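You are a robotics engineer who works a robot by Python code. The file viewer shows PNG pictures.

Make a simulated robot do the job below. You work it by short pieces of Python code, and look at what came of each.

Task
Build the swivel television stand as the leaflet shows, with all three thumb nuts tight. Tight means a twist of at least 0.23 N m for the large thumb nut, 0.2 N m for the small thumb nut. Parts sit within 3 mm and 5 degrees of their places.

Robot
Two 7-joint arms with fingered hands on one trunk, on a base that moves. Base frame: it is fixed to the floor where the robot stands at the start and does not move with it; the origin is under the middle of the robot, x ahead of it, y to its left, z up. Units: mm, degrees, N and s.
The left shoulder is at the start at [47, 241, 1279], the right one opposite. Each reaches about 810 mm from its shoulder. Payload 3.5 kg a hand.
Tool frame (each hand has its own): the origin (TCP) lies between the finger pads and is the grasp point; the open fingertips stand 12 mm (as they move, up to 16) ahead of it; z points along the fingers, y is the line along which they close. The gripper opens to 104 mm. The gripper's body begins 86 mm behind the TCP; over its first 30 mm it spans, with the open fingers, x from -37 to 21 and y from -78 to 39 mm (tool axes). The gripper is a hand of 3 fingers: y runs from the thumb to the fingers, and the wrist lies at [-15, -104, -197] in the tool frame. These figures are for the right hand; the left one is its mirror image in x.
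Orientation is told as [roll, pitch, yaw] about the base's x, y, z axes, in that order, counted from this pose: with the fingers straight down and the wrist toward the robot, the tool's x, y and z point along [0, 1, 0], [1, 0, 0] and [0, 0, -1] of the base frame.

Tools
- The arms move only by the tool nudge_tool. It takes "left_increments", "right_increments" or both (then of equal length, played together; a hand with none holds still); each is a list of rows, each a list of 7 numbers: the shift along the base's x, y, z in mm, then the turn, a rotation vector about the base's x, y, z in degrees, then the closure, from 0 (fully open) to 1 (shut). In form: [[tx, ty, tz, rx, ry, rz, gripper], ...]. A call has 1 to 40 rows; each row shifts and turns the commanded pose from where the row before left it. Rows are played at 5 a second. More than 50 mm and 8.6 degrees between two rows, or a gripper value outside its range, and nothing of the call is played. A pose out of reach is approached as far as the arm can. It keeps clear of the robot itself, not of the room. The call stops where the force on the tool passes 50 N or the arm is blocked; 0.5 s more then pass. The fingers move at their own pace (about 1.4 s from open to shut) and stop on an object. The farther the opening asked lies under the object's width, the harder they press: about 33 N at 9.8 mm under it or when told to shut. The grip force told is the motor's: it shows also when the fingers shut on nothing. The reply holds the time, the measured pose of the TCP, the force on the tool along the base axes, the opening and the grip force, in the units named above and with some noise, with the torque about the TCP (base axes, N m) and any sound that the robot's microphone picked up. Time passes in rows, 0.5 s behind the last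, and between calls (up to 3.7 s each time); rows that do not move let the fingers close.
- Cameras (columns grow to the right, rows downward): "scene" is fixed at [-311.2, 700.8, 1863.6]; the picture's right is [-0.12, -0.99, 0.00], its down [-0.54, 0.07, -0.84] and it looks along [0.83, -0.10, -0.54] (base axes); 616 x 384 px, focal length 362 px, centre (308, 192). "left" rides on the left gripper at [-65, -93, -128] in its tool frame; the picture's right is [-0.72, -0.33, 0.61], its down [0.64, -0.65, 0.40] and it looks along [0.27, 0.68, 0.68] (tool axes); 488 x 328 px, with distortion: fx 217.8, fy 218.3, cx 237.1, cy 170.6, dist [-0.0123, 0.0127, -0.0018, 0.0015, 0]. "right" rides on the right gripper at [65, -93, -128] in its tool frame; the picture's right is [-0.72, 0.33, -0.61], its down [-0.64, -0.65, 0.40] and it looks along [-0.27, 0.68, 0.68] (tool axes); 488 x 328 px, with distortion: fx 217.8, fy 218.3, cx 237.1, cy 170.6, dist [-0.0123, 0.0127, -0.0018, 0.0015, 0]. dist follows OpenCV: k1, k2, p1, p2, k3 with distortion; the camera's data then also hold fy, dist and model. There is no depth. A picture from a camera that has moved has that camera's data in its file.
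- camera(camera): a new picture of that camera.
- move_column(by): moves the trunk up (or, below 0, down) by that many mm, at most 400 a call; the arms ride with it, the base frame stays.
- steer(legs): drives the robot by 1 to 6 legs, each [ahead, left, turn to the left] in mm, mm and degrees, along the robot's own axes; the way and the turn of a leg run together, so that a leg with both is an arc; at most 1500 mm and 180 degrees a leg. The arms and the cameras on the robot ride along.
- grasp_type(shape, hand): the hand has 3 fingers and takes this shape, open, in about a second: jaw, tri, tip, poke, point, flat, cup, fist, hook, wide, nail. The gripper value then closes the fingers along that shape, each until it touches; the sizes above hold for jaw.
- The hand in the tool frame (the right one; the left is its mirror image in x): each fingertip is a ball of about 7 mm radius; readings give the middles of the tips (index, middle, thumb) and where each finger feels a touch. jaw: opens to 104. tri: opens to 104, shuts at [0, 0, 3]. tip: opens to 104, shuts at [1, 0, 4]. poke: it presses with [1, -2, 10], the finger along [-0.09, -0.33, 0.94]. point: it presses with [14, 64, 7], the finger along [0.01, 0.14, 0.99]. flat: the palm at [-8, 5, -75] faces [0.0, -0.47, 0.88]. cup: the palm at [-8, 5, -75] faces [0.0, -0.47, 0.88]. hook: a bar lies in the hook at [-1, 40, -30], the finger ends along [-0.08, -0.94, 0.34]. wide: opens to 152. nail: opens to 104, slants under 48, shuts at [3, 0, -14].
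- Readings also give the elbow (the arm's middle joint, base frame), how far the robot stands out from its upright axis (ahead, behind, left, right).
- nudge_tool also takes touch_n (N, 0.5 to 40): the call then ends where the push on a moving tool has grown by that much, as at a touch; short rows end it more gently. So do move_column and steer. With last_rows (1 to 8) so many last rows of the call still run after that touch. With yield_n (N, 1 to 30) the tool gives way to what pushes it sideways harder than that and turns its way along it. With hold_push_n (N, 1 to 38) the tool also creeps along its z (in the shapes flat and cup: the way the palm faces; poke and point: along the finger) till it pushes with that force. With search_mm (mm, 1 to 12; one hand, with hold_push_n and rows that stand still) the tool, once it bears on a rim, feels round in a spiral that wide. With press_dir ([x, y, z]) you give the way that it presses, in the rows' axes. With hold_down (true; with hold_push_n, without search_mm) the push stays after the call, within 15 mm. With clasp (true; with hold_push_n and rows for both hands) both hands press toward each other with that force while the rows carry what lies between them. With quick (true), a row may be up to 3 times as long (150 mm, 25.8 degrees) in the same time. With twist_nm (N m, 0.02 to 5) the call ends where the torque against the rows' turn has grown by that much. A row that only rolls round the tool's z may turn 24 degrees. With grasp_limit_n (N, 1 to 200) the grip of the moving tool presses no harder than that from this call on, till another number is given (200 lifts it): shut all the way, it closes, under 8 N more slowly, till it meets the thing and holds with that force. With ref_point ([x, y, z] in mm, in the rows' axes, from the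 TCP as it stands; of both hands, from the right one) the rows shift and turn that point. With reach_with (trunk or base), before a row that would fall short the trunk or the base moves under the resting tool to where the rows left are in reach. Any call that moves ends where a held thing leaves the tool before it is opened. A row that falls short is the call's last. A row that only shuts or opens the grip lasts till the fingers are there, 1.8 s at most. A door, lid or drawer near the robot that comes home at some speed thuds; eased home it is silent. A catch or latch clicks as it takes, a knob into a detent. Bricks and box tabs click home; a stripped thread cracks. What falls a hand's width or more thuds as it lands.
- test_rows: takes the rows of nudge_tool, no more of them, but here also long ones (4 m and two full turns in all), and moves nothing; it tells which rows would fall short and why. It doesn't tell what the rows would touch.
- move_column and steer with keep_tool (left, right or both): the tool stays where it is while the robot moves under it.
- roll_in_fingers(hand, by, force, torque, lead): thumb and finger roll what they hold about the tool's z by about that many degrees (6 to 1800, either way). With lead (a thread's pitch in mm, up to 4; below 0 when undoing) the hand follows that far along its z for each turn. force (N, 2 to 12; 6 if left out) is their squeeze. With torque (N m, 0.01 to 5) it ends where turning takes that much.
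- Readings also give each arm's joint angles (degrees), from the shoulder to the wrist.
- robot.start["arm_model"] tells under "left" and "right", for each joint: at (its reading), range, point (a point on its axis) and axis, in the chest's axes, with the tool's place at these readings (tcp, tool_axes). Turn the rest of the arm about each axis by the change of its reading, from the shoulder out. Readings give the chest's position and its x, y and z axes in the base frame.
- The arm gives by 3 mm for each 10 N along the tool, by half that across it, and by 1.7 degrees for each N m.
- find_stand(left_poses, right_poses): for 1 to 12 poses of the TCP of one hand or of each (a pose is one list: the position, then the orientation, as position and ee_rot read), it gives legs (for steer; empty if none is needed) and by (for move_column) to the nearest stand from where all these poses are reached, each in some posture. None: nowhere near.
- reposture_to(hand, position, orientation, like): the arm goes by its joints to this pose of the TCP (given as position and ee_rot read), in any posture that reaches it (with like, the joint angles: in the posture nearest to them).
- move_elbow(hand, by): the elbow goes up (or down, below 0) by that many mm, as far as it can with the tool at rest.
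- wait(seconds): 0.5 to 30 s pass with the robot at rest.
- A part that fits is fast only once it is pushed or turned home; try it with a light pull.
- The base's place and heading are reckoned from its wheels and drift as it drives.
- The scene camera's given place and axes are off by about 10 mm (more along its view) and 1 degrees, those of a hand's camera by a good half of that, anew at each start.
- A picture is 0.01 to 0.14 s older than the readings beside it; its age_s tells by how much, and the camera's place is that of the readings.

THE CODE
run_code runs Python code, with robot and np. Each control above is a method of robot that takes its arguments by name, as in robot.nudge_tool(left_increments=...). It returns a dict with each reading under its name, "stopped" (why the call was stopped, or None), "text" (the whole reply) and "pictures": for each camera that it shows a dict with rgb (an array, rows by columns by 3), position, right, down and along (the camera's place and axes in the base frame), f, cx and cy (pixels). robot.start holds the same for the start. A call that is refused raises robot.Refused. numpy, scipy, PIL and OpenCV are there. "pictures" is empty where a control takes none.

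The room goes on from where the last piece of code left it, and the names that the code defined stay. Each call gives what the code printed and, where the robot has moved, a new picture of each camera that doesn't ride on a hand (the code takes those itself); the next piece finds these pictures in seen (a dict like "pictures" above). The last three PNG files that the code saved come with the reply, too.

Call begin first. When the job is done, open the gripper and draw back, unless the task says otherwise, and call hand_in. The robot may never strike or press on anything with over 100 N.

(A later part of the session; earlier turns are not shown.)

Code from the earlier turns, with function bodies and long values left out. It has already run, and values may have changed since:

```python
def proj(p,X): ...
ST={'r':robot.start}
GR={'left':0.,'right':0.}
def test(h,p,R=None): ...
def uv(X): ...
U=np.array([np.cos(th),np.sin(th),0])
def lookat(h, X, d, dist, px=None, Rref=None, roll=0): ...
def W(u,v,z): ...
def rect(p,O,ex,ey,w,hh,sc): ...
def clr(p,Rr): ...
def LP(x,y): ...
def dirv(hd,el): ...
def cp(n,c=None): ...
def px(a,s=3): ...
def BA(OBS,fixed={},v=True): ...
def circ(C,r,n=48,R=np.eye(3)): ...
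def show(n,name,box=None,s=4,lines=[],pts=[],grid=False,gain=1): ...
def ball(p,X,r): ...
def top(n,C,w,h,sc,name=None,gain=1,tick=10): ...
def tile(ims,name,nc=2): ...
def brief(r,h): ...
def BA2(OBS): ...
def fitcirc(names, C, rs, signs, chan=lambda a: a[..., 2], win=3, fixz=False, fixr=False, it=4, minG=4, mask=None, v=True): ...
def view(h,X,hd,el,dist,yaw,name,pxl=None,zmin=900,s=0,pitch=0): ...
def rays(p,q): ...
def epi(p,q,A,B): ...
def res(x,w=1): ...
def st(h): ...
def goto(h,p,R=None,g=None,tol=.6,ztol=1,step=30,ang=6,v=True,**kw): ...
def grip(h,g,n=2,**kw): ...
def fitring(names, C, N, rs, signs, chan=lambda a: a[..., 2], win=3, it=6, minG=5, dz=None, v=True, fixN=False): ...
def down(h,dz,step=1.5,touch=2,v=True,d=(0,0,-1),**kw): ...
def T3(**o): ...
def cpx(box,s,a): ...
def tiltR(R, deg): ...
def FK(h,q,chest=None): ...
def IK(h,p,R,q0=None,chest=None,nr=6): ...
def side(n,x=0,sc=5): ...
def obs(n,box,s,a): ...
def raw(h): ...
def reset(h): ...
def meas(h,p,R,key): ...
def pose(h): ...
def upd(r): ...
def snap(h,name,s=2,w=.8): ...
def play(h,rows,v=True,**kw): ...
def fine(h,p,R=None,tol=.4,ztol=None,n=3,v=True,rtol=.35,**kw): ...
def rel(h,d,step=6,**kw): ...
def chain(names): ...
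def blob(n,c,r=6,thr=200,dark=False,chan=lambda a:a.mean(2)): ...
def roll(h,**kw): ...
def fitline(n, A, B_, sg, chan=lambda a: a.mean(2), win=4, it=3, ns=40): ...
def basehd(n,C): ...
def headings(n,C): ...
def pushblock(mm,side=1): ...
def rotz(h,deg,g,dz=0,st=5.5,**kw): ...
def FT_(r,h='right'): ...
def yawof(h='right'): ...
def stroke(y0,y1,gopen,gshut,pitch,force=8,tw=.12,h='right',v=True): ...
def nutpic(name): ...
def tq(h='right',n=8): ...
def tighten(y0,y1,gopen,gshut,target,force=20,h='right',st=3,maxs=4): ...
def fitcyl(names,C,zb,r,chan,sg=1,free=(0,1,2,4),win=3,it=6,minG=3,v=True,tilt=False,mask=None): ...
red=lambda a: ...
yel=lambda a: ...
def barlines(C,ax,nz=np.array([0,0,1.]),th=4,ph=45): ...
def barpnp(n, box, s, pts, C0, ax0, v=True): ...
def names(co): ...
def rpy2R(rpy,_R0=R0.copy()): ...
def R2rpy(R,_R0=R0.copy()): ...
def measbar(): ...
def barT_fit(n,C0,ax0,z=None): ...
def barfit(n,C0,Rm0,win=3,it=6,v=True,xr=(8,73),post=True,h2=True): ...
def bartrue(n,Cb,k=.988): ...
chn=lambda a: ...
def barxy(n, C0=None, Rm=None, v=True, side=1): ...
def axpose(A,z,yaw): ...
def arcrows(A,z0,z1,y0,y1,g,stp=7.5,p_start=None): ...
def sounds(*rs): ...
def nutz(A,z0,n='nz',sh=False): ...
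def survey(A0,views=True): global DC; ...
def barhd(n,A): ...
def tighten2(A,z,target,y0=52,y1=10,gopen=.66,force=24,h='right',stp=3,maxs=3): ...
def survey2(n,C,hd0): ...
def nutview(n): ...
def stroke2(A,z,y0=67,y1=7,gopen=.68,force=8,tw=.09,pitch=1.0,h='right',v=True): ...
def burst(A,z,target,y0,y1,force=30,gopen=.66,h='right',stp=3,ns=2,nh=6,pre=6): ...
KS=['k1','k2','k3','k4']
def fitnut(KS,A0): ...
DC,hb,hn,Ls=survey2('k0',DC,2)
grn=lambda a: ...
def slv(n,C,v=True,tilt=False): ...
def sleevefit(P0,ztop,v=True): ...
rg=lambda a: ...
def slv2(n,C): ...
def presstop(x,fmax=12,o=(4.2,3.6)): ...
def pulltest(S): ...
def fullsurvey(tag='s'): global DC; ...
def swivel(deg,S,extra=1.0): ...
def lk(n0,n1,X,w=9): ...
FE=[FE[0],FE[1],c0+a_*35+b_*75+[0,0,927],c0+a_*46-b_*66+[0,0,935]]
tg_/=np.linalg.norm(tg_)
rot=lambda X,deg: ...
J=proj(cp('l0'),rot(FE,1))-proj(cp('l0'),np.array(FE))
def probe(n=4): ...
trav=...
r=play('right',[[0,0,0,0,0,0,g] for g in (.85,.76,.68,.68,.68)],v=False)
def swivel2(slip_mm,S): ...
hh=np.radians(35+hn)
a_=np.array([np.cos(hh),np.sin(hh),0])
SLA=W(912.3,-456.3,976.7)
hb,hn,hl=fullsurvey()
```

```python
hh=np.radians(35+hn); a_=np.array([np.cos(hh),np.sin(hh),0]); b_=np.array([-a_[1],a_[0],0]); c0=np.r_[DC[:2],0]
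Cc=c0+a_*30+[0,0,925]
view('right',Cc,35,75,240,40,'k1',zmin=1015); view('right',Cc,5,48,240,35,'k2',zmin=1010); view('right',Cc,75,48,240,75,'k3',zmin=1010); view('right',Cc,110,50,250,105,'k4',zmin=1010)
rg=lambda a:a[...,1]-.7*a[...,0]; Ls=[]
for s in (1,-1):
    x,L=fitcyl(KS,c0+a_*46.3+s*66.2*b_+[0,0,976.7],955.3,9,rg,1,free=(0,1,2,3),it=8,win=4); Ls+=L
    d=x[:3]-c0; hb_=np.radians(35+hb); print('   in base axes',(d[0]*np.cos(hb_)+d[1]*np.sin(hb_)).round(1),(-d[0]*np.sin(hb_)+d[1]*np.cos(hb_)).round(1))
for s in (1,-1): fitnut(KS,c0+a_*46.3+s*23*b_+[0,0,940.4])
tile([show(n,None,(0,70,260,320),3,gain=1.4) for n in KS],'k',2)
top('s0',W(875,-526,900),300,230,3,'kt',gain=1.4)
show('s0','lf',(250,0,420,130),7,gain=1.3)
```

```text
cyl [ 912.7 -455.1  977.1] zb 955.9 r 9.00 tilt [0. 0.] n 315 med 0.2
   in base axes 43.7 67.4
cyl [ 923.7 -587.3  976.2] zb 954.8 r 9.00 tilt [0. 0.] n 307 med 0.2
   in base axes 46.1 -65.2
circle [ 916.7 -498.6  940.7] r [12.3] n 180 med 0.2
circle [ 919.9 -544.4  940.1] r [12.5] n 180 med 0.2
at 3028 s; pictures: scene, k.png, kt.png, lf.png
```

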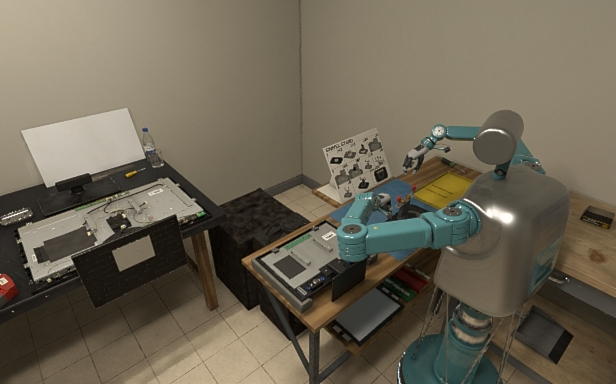

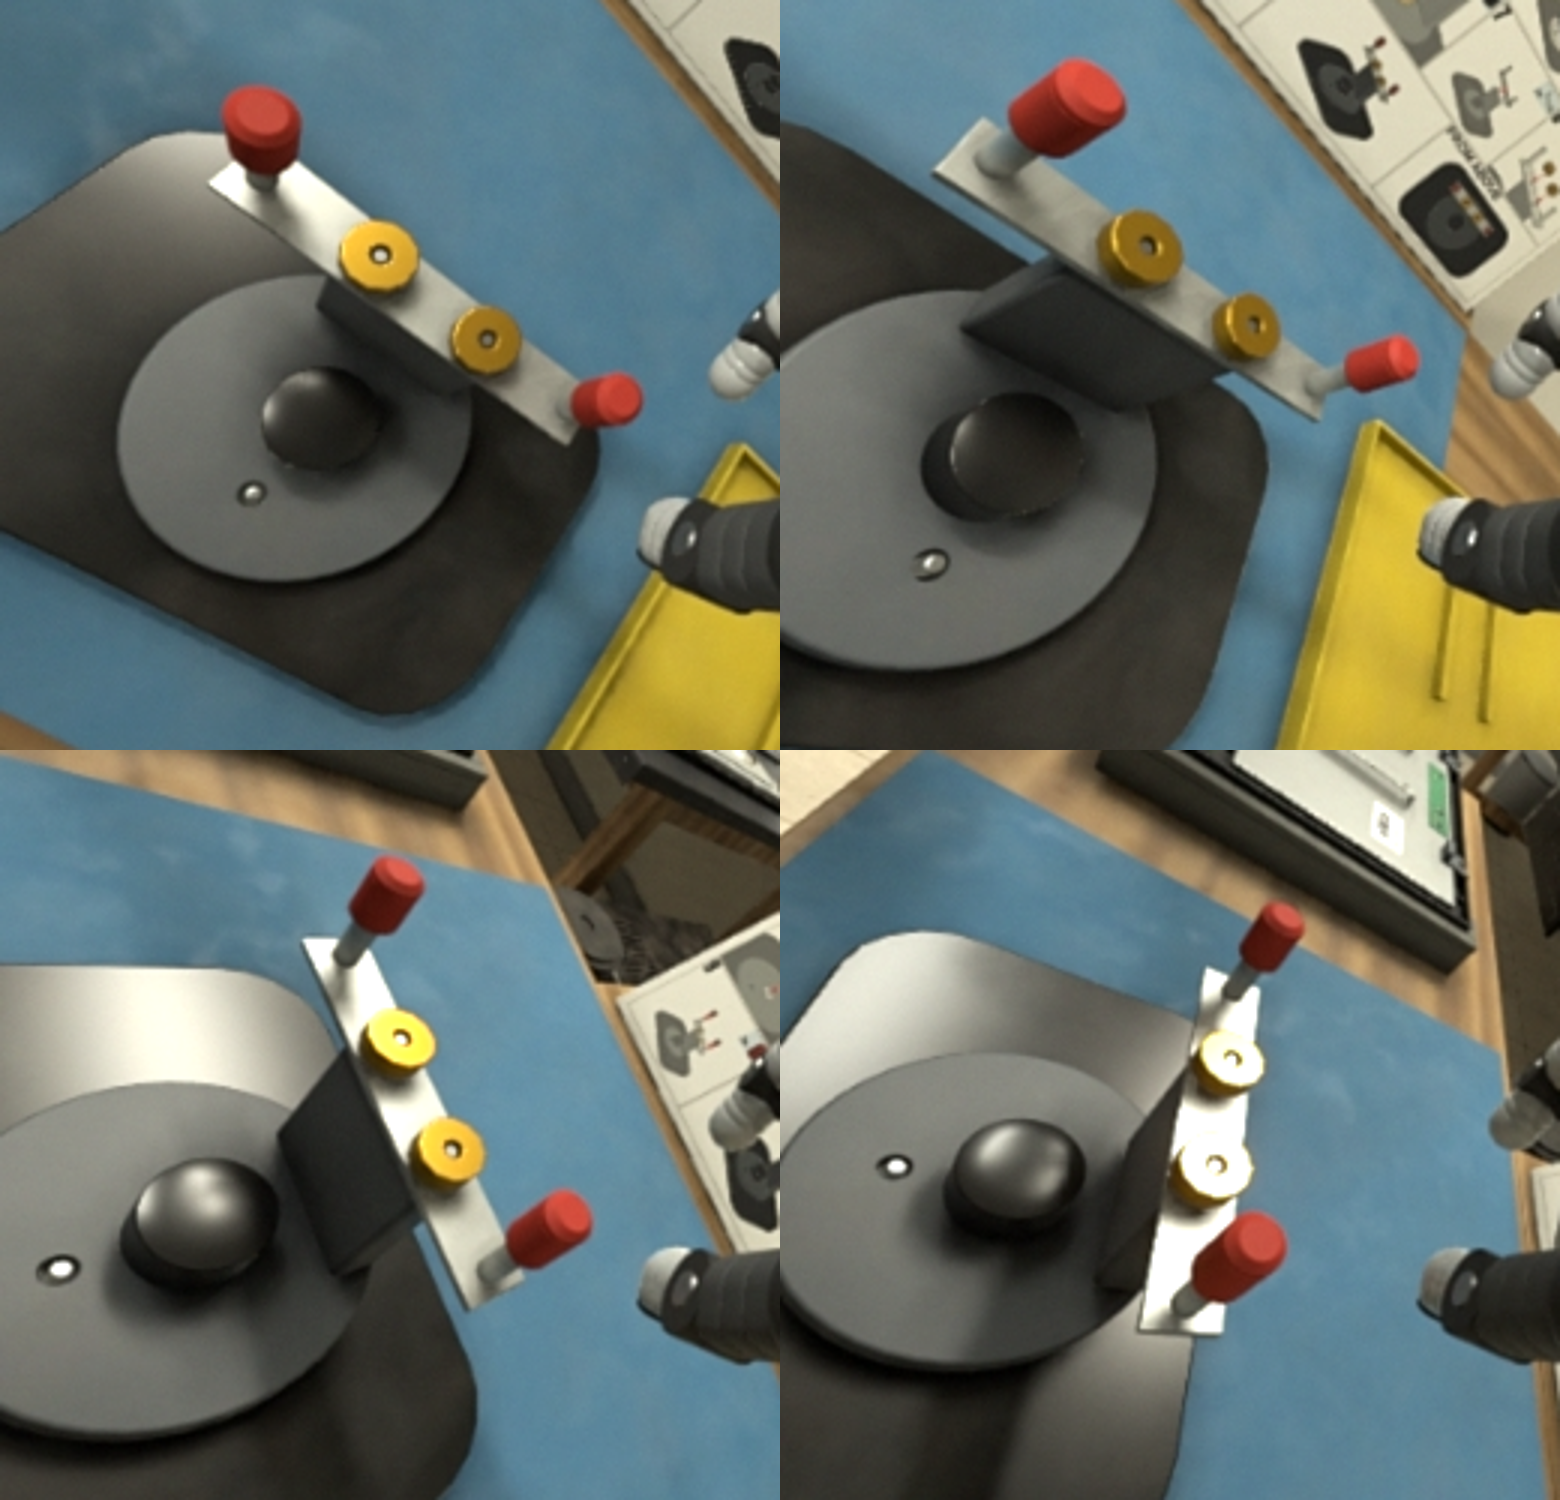

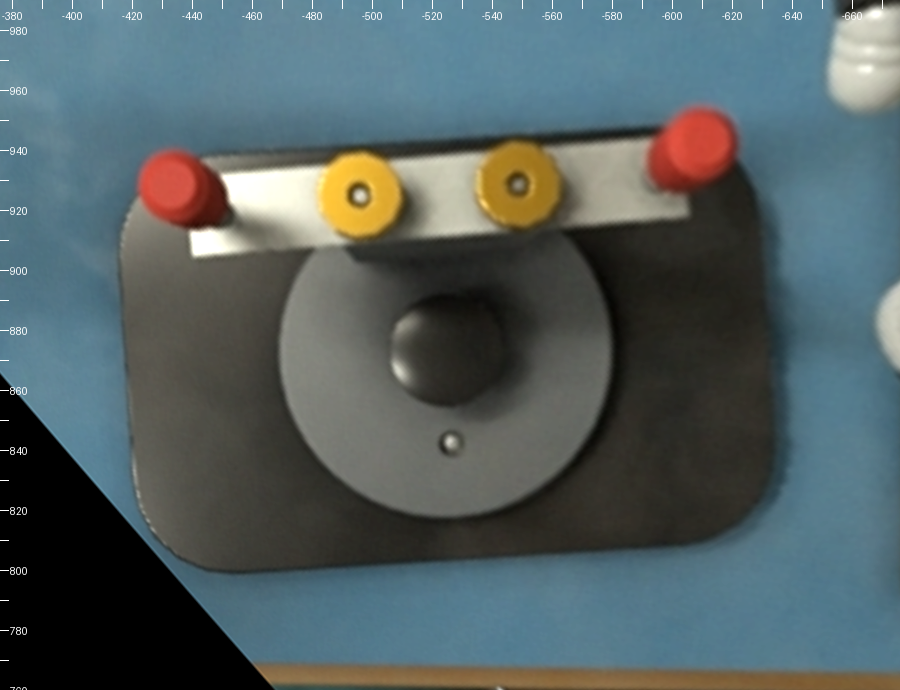

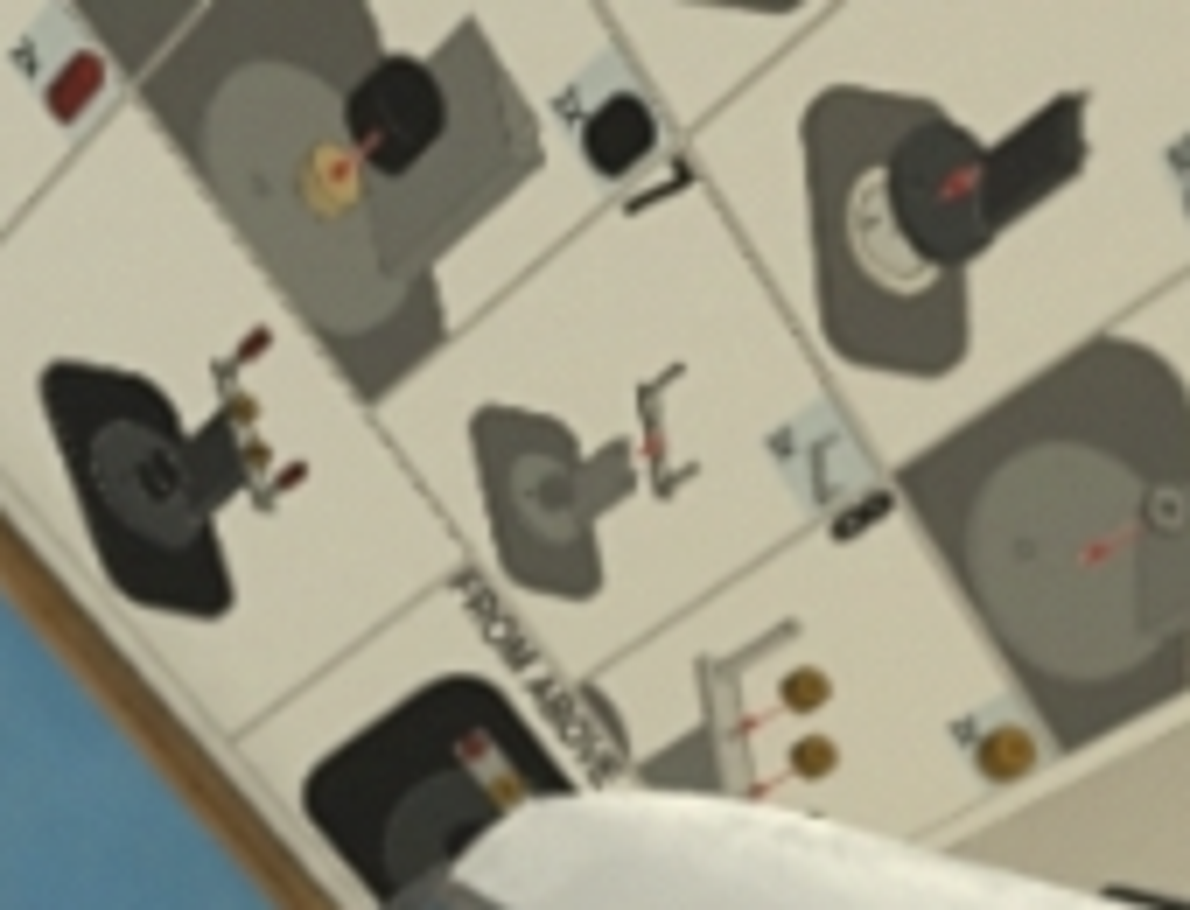

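```python
p,R=pose('right'); print(uv(p),R2rpy(R))
goto('right',W(880,-800,1070),rpy2R([0,0,75]),tol=4,ztol=4,v=False)
upd(robot.grasp_type(shape='jaw',hand='right')); GR['right']=0
r=grip('right',0,n=3,v=False)
r=rel('left',W(-10,40,0)-W(0,0,0)+[0,0,70],step=15,touch_n=8)
upd(robot.grasp_type(shape='jaw',hand='left')); GR['left']=0
r=grip('left',0,n=3,v=False)
r=upd(robot.wait(seconds=2)); brief(r,'right'); brief(r,'left')
snap('right','fr',2); snap('left','fl',2)
```

```text
[ 958.9 -588.5 1034.4] [  1.5 -11.3 105. ]
   tips [[5.7, 57.4, 2.8], [-11.1, 59.2, 3.6], [0.2, -59.4, 2.0]]
left t 3035.4 uvz [ 848.3 -251.9 1061.6] rot [-5.7, -20.2, -35.1] F [0.1, 0.0, 0.4] T [-0.02, -0.02, 0.01] w 95.7 gf 0.1 stop None
   > left joints allow a turn about the tool's z of: [180.0, -50.0]
   tips [[-5.8, 54.2, 3.8], [10.6, 59.0, 3.5], [-0.4, -60.2, 1.2]]
right t 3039.2 uvz [ 882.4 -798.5 1070.4] rot [0.0, 0.1, 75.0] F [-0.1, 0.9, 0.0] T [0.02, 0.02, 0.01] w 98.0 gf 0.0 stop None
   > left_mean force: [0.04, 0.23, -0.04]
   > right_mean force: [-0.17, -0.08, -0.11]
left t 3039.2 uvz [ 848.5 -252.  1061.2] rot [-5.8, -20.1, -35.0] F [0.4, -0.6, -0.5] T [-0.02, 0.0, 0.0] w 102.6 gf 0.2 stop None
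   > left_mean force: [0.04, 0.23, -0.04]
   > right_mean force: [-0.17, -0.08, -0.11]
at 3041 s; pictures: scene, fr.png, fl.png
```

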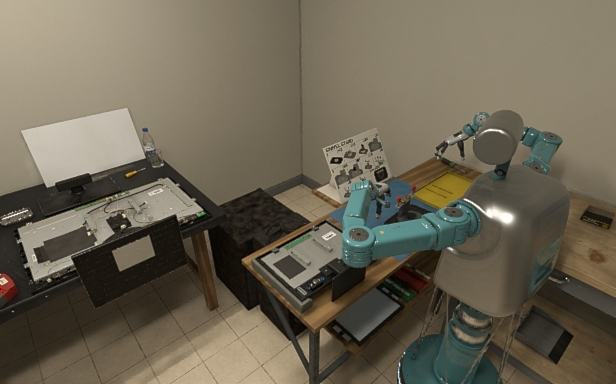

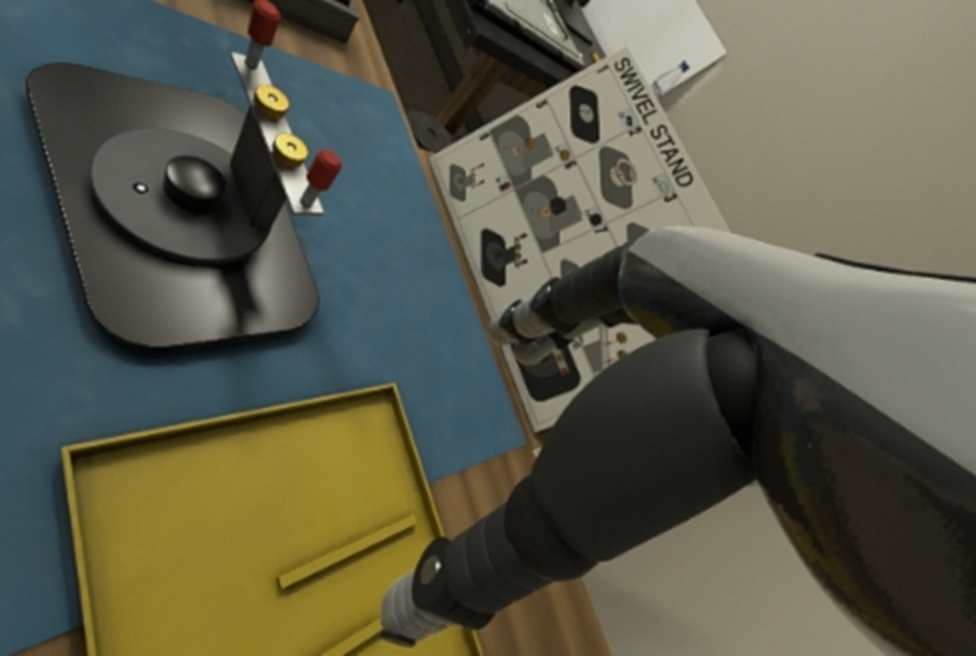

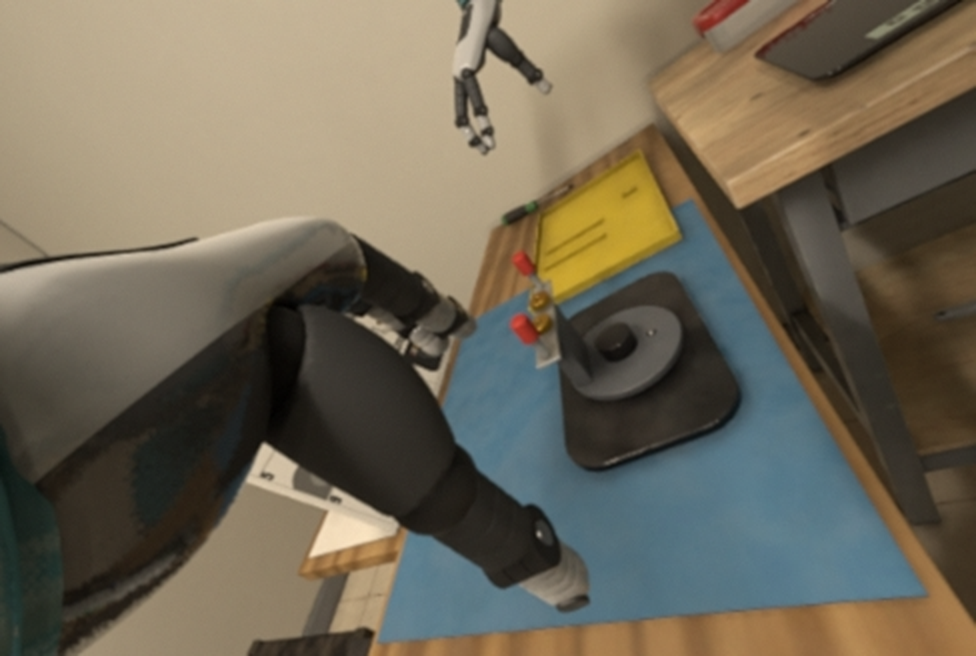

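Request:
hand_in()

```text
Handed in.
```

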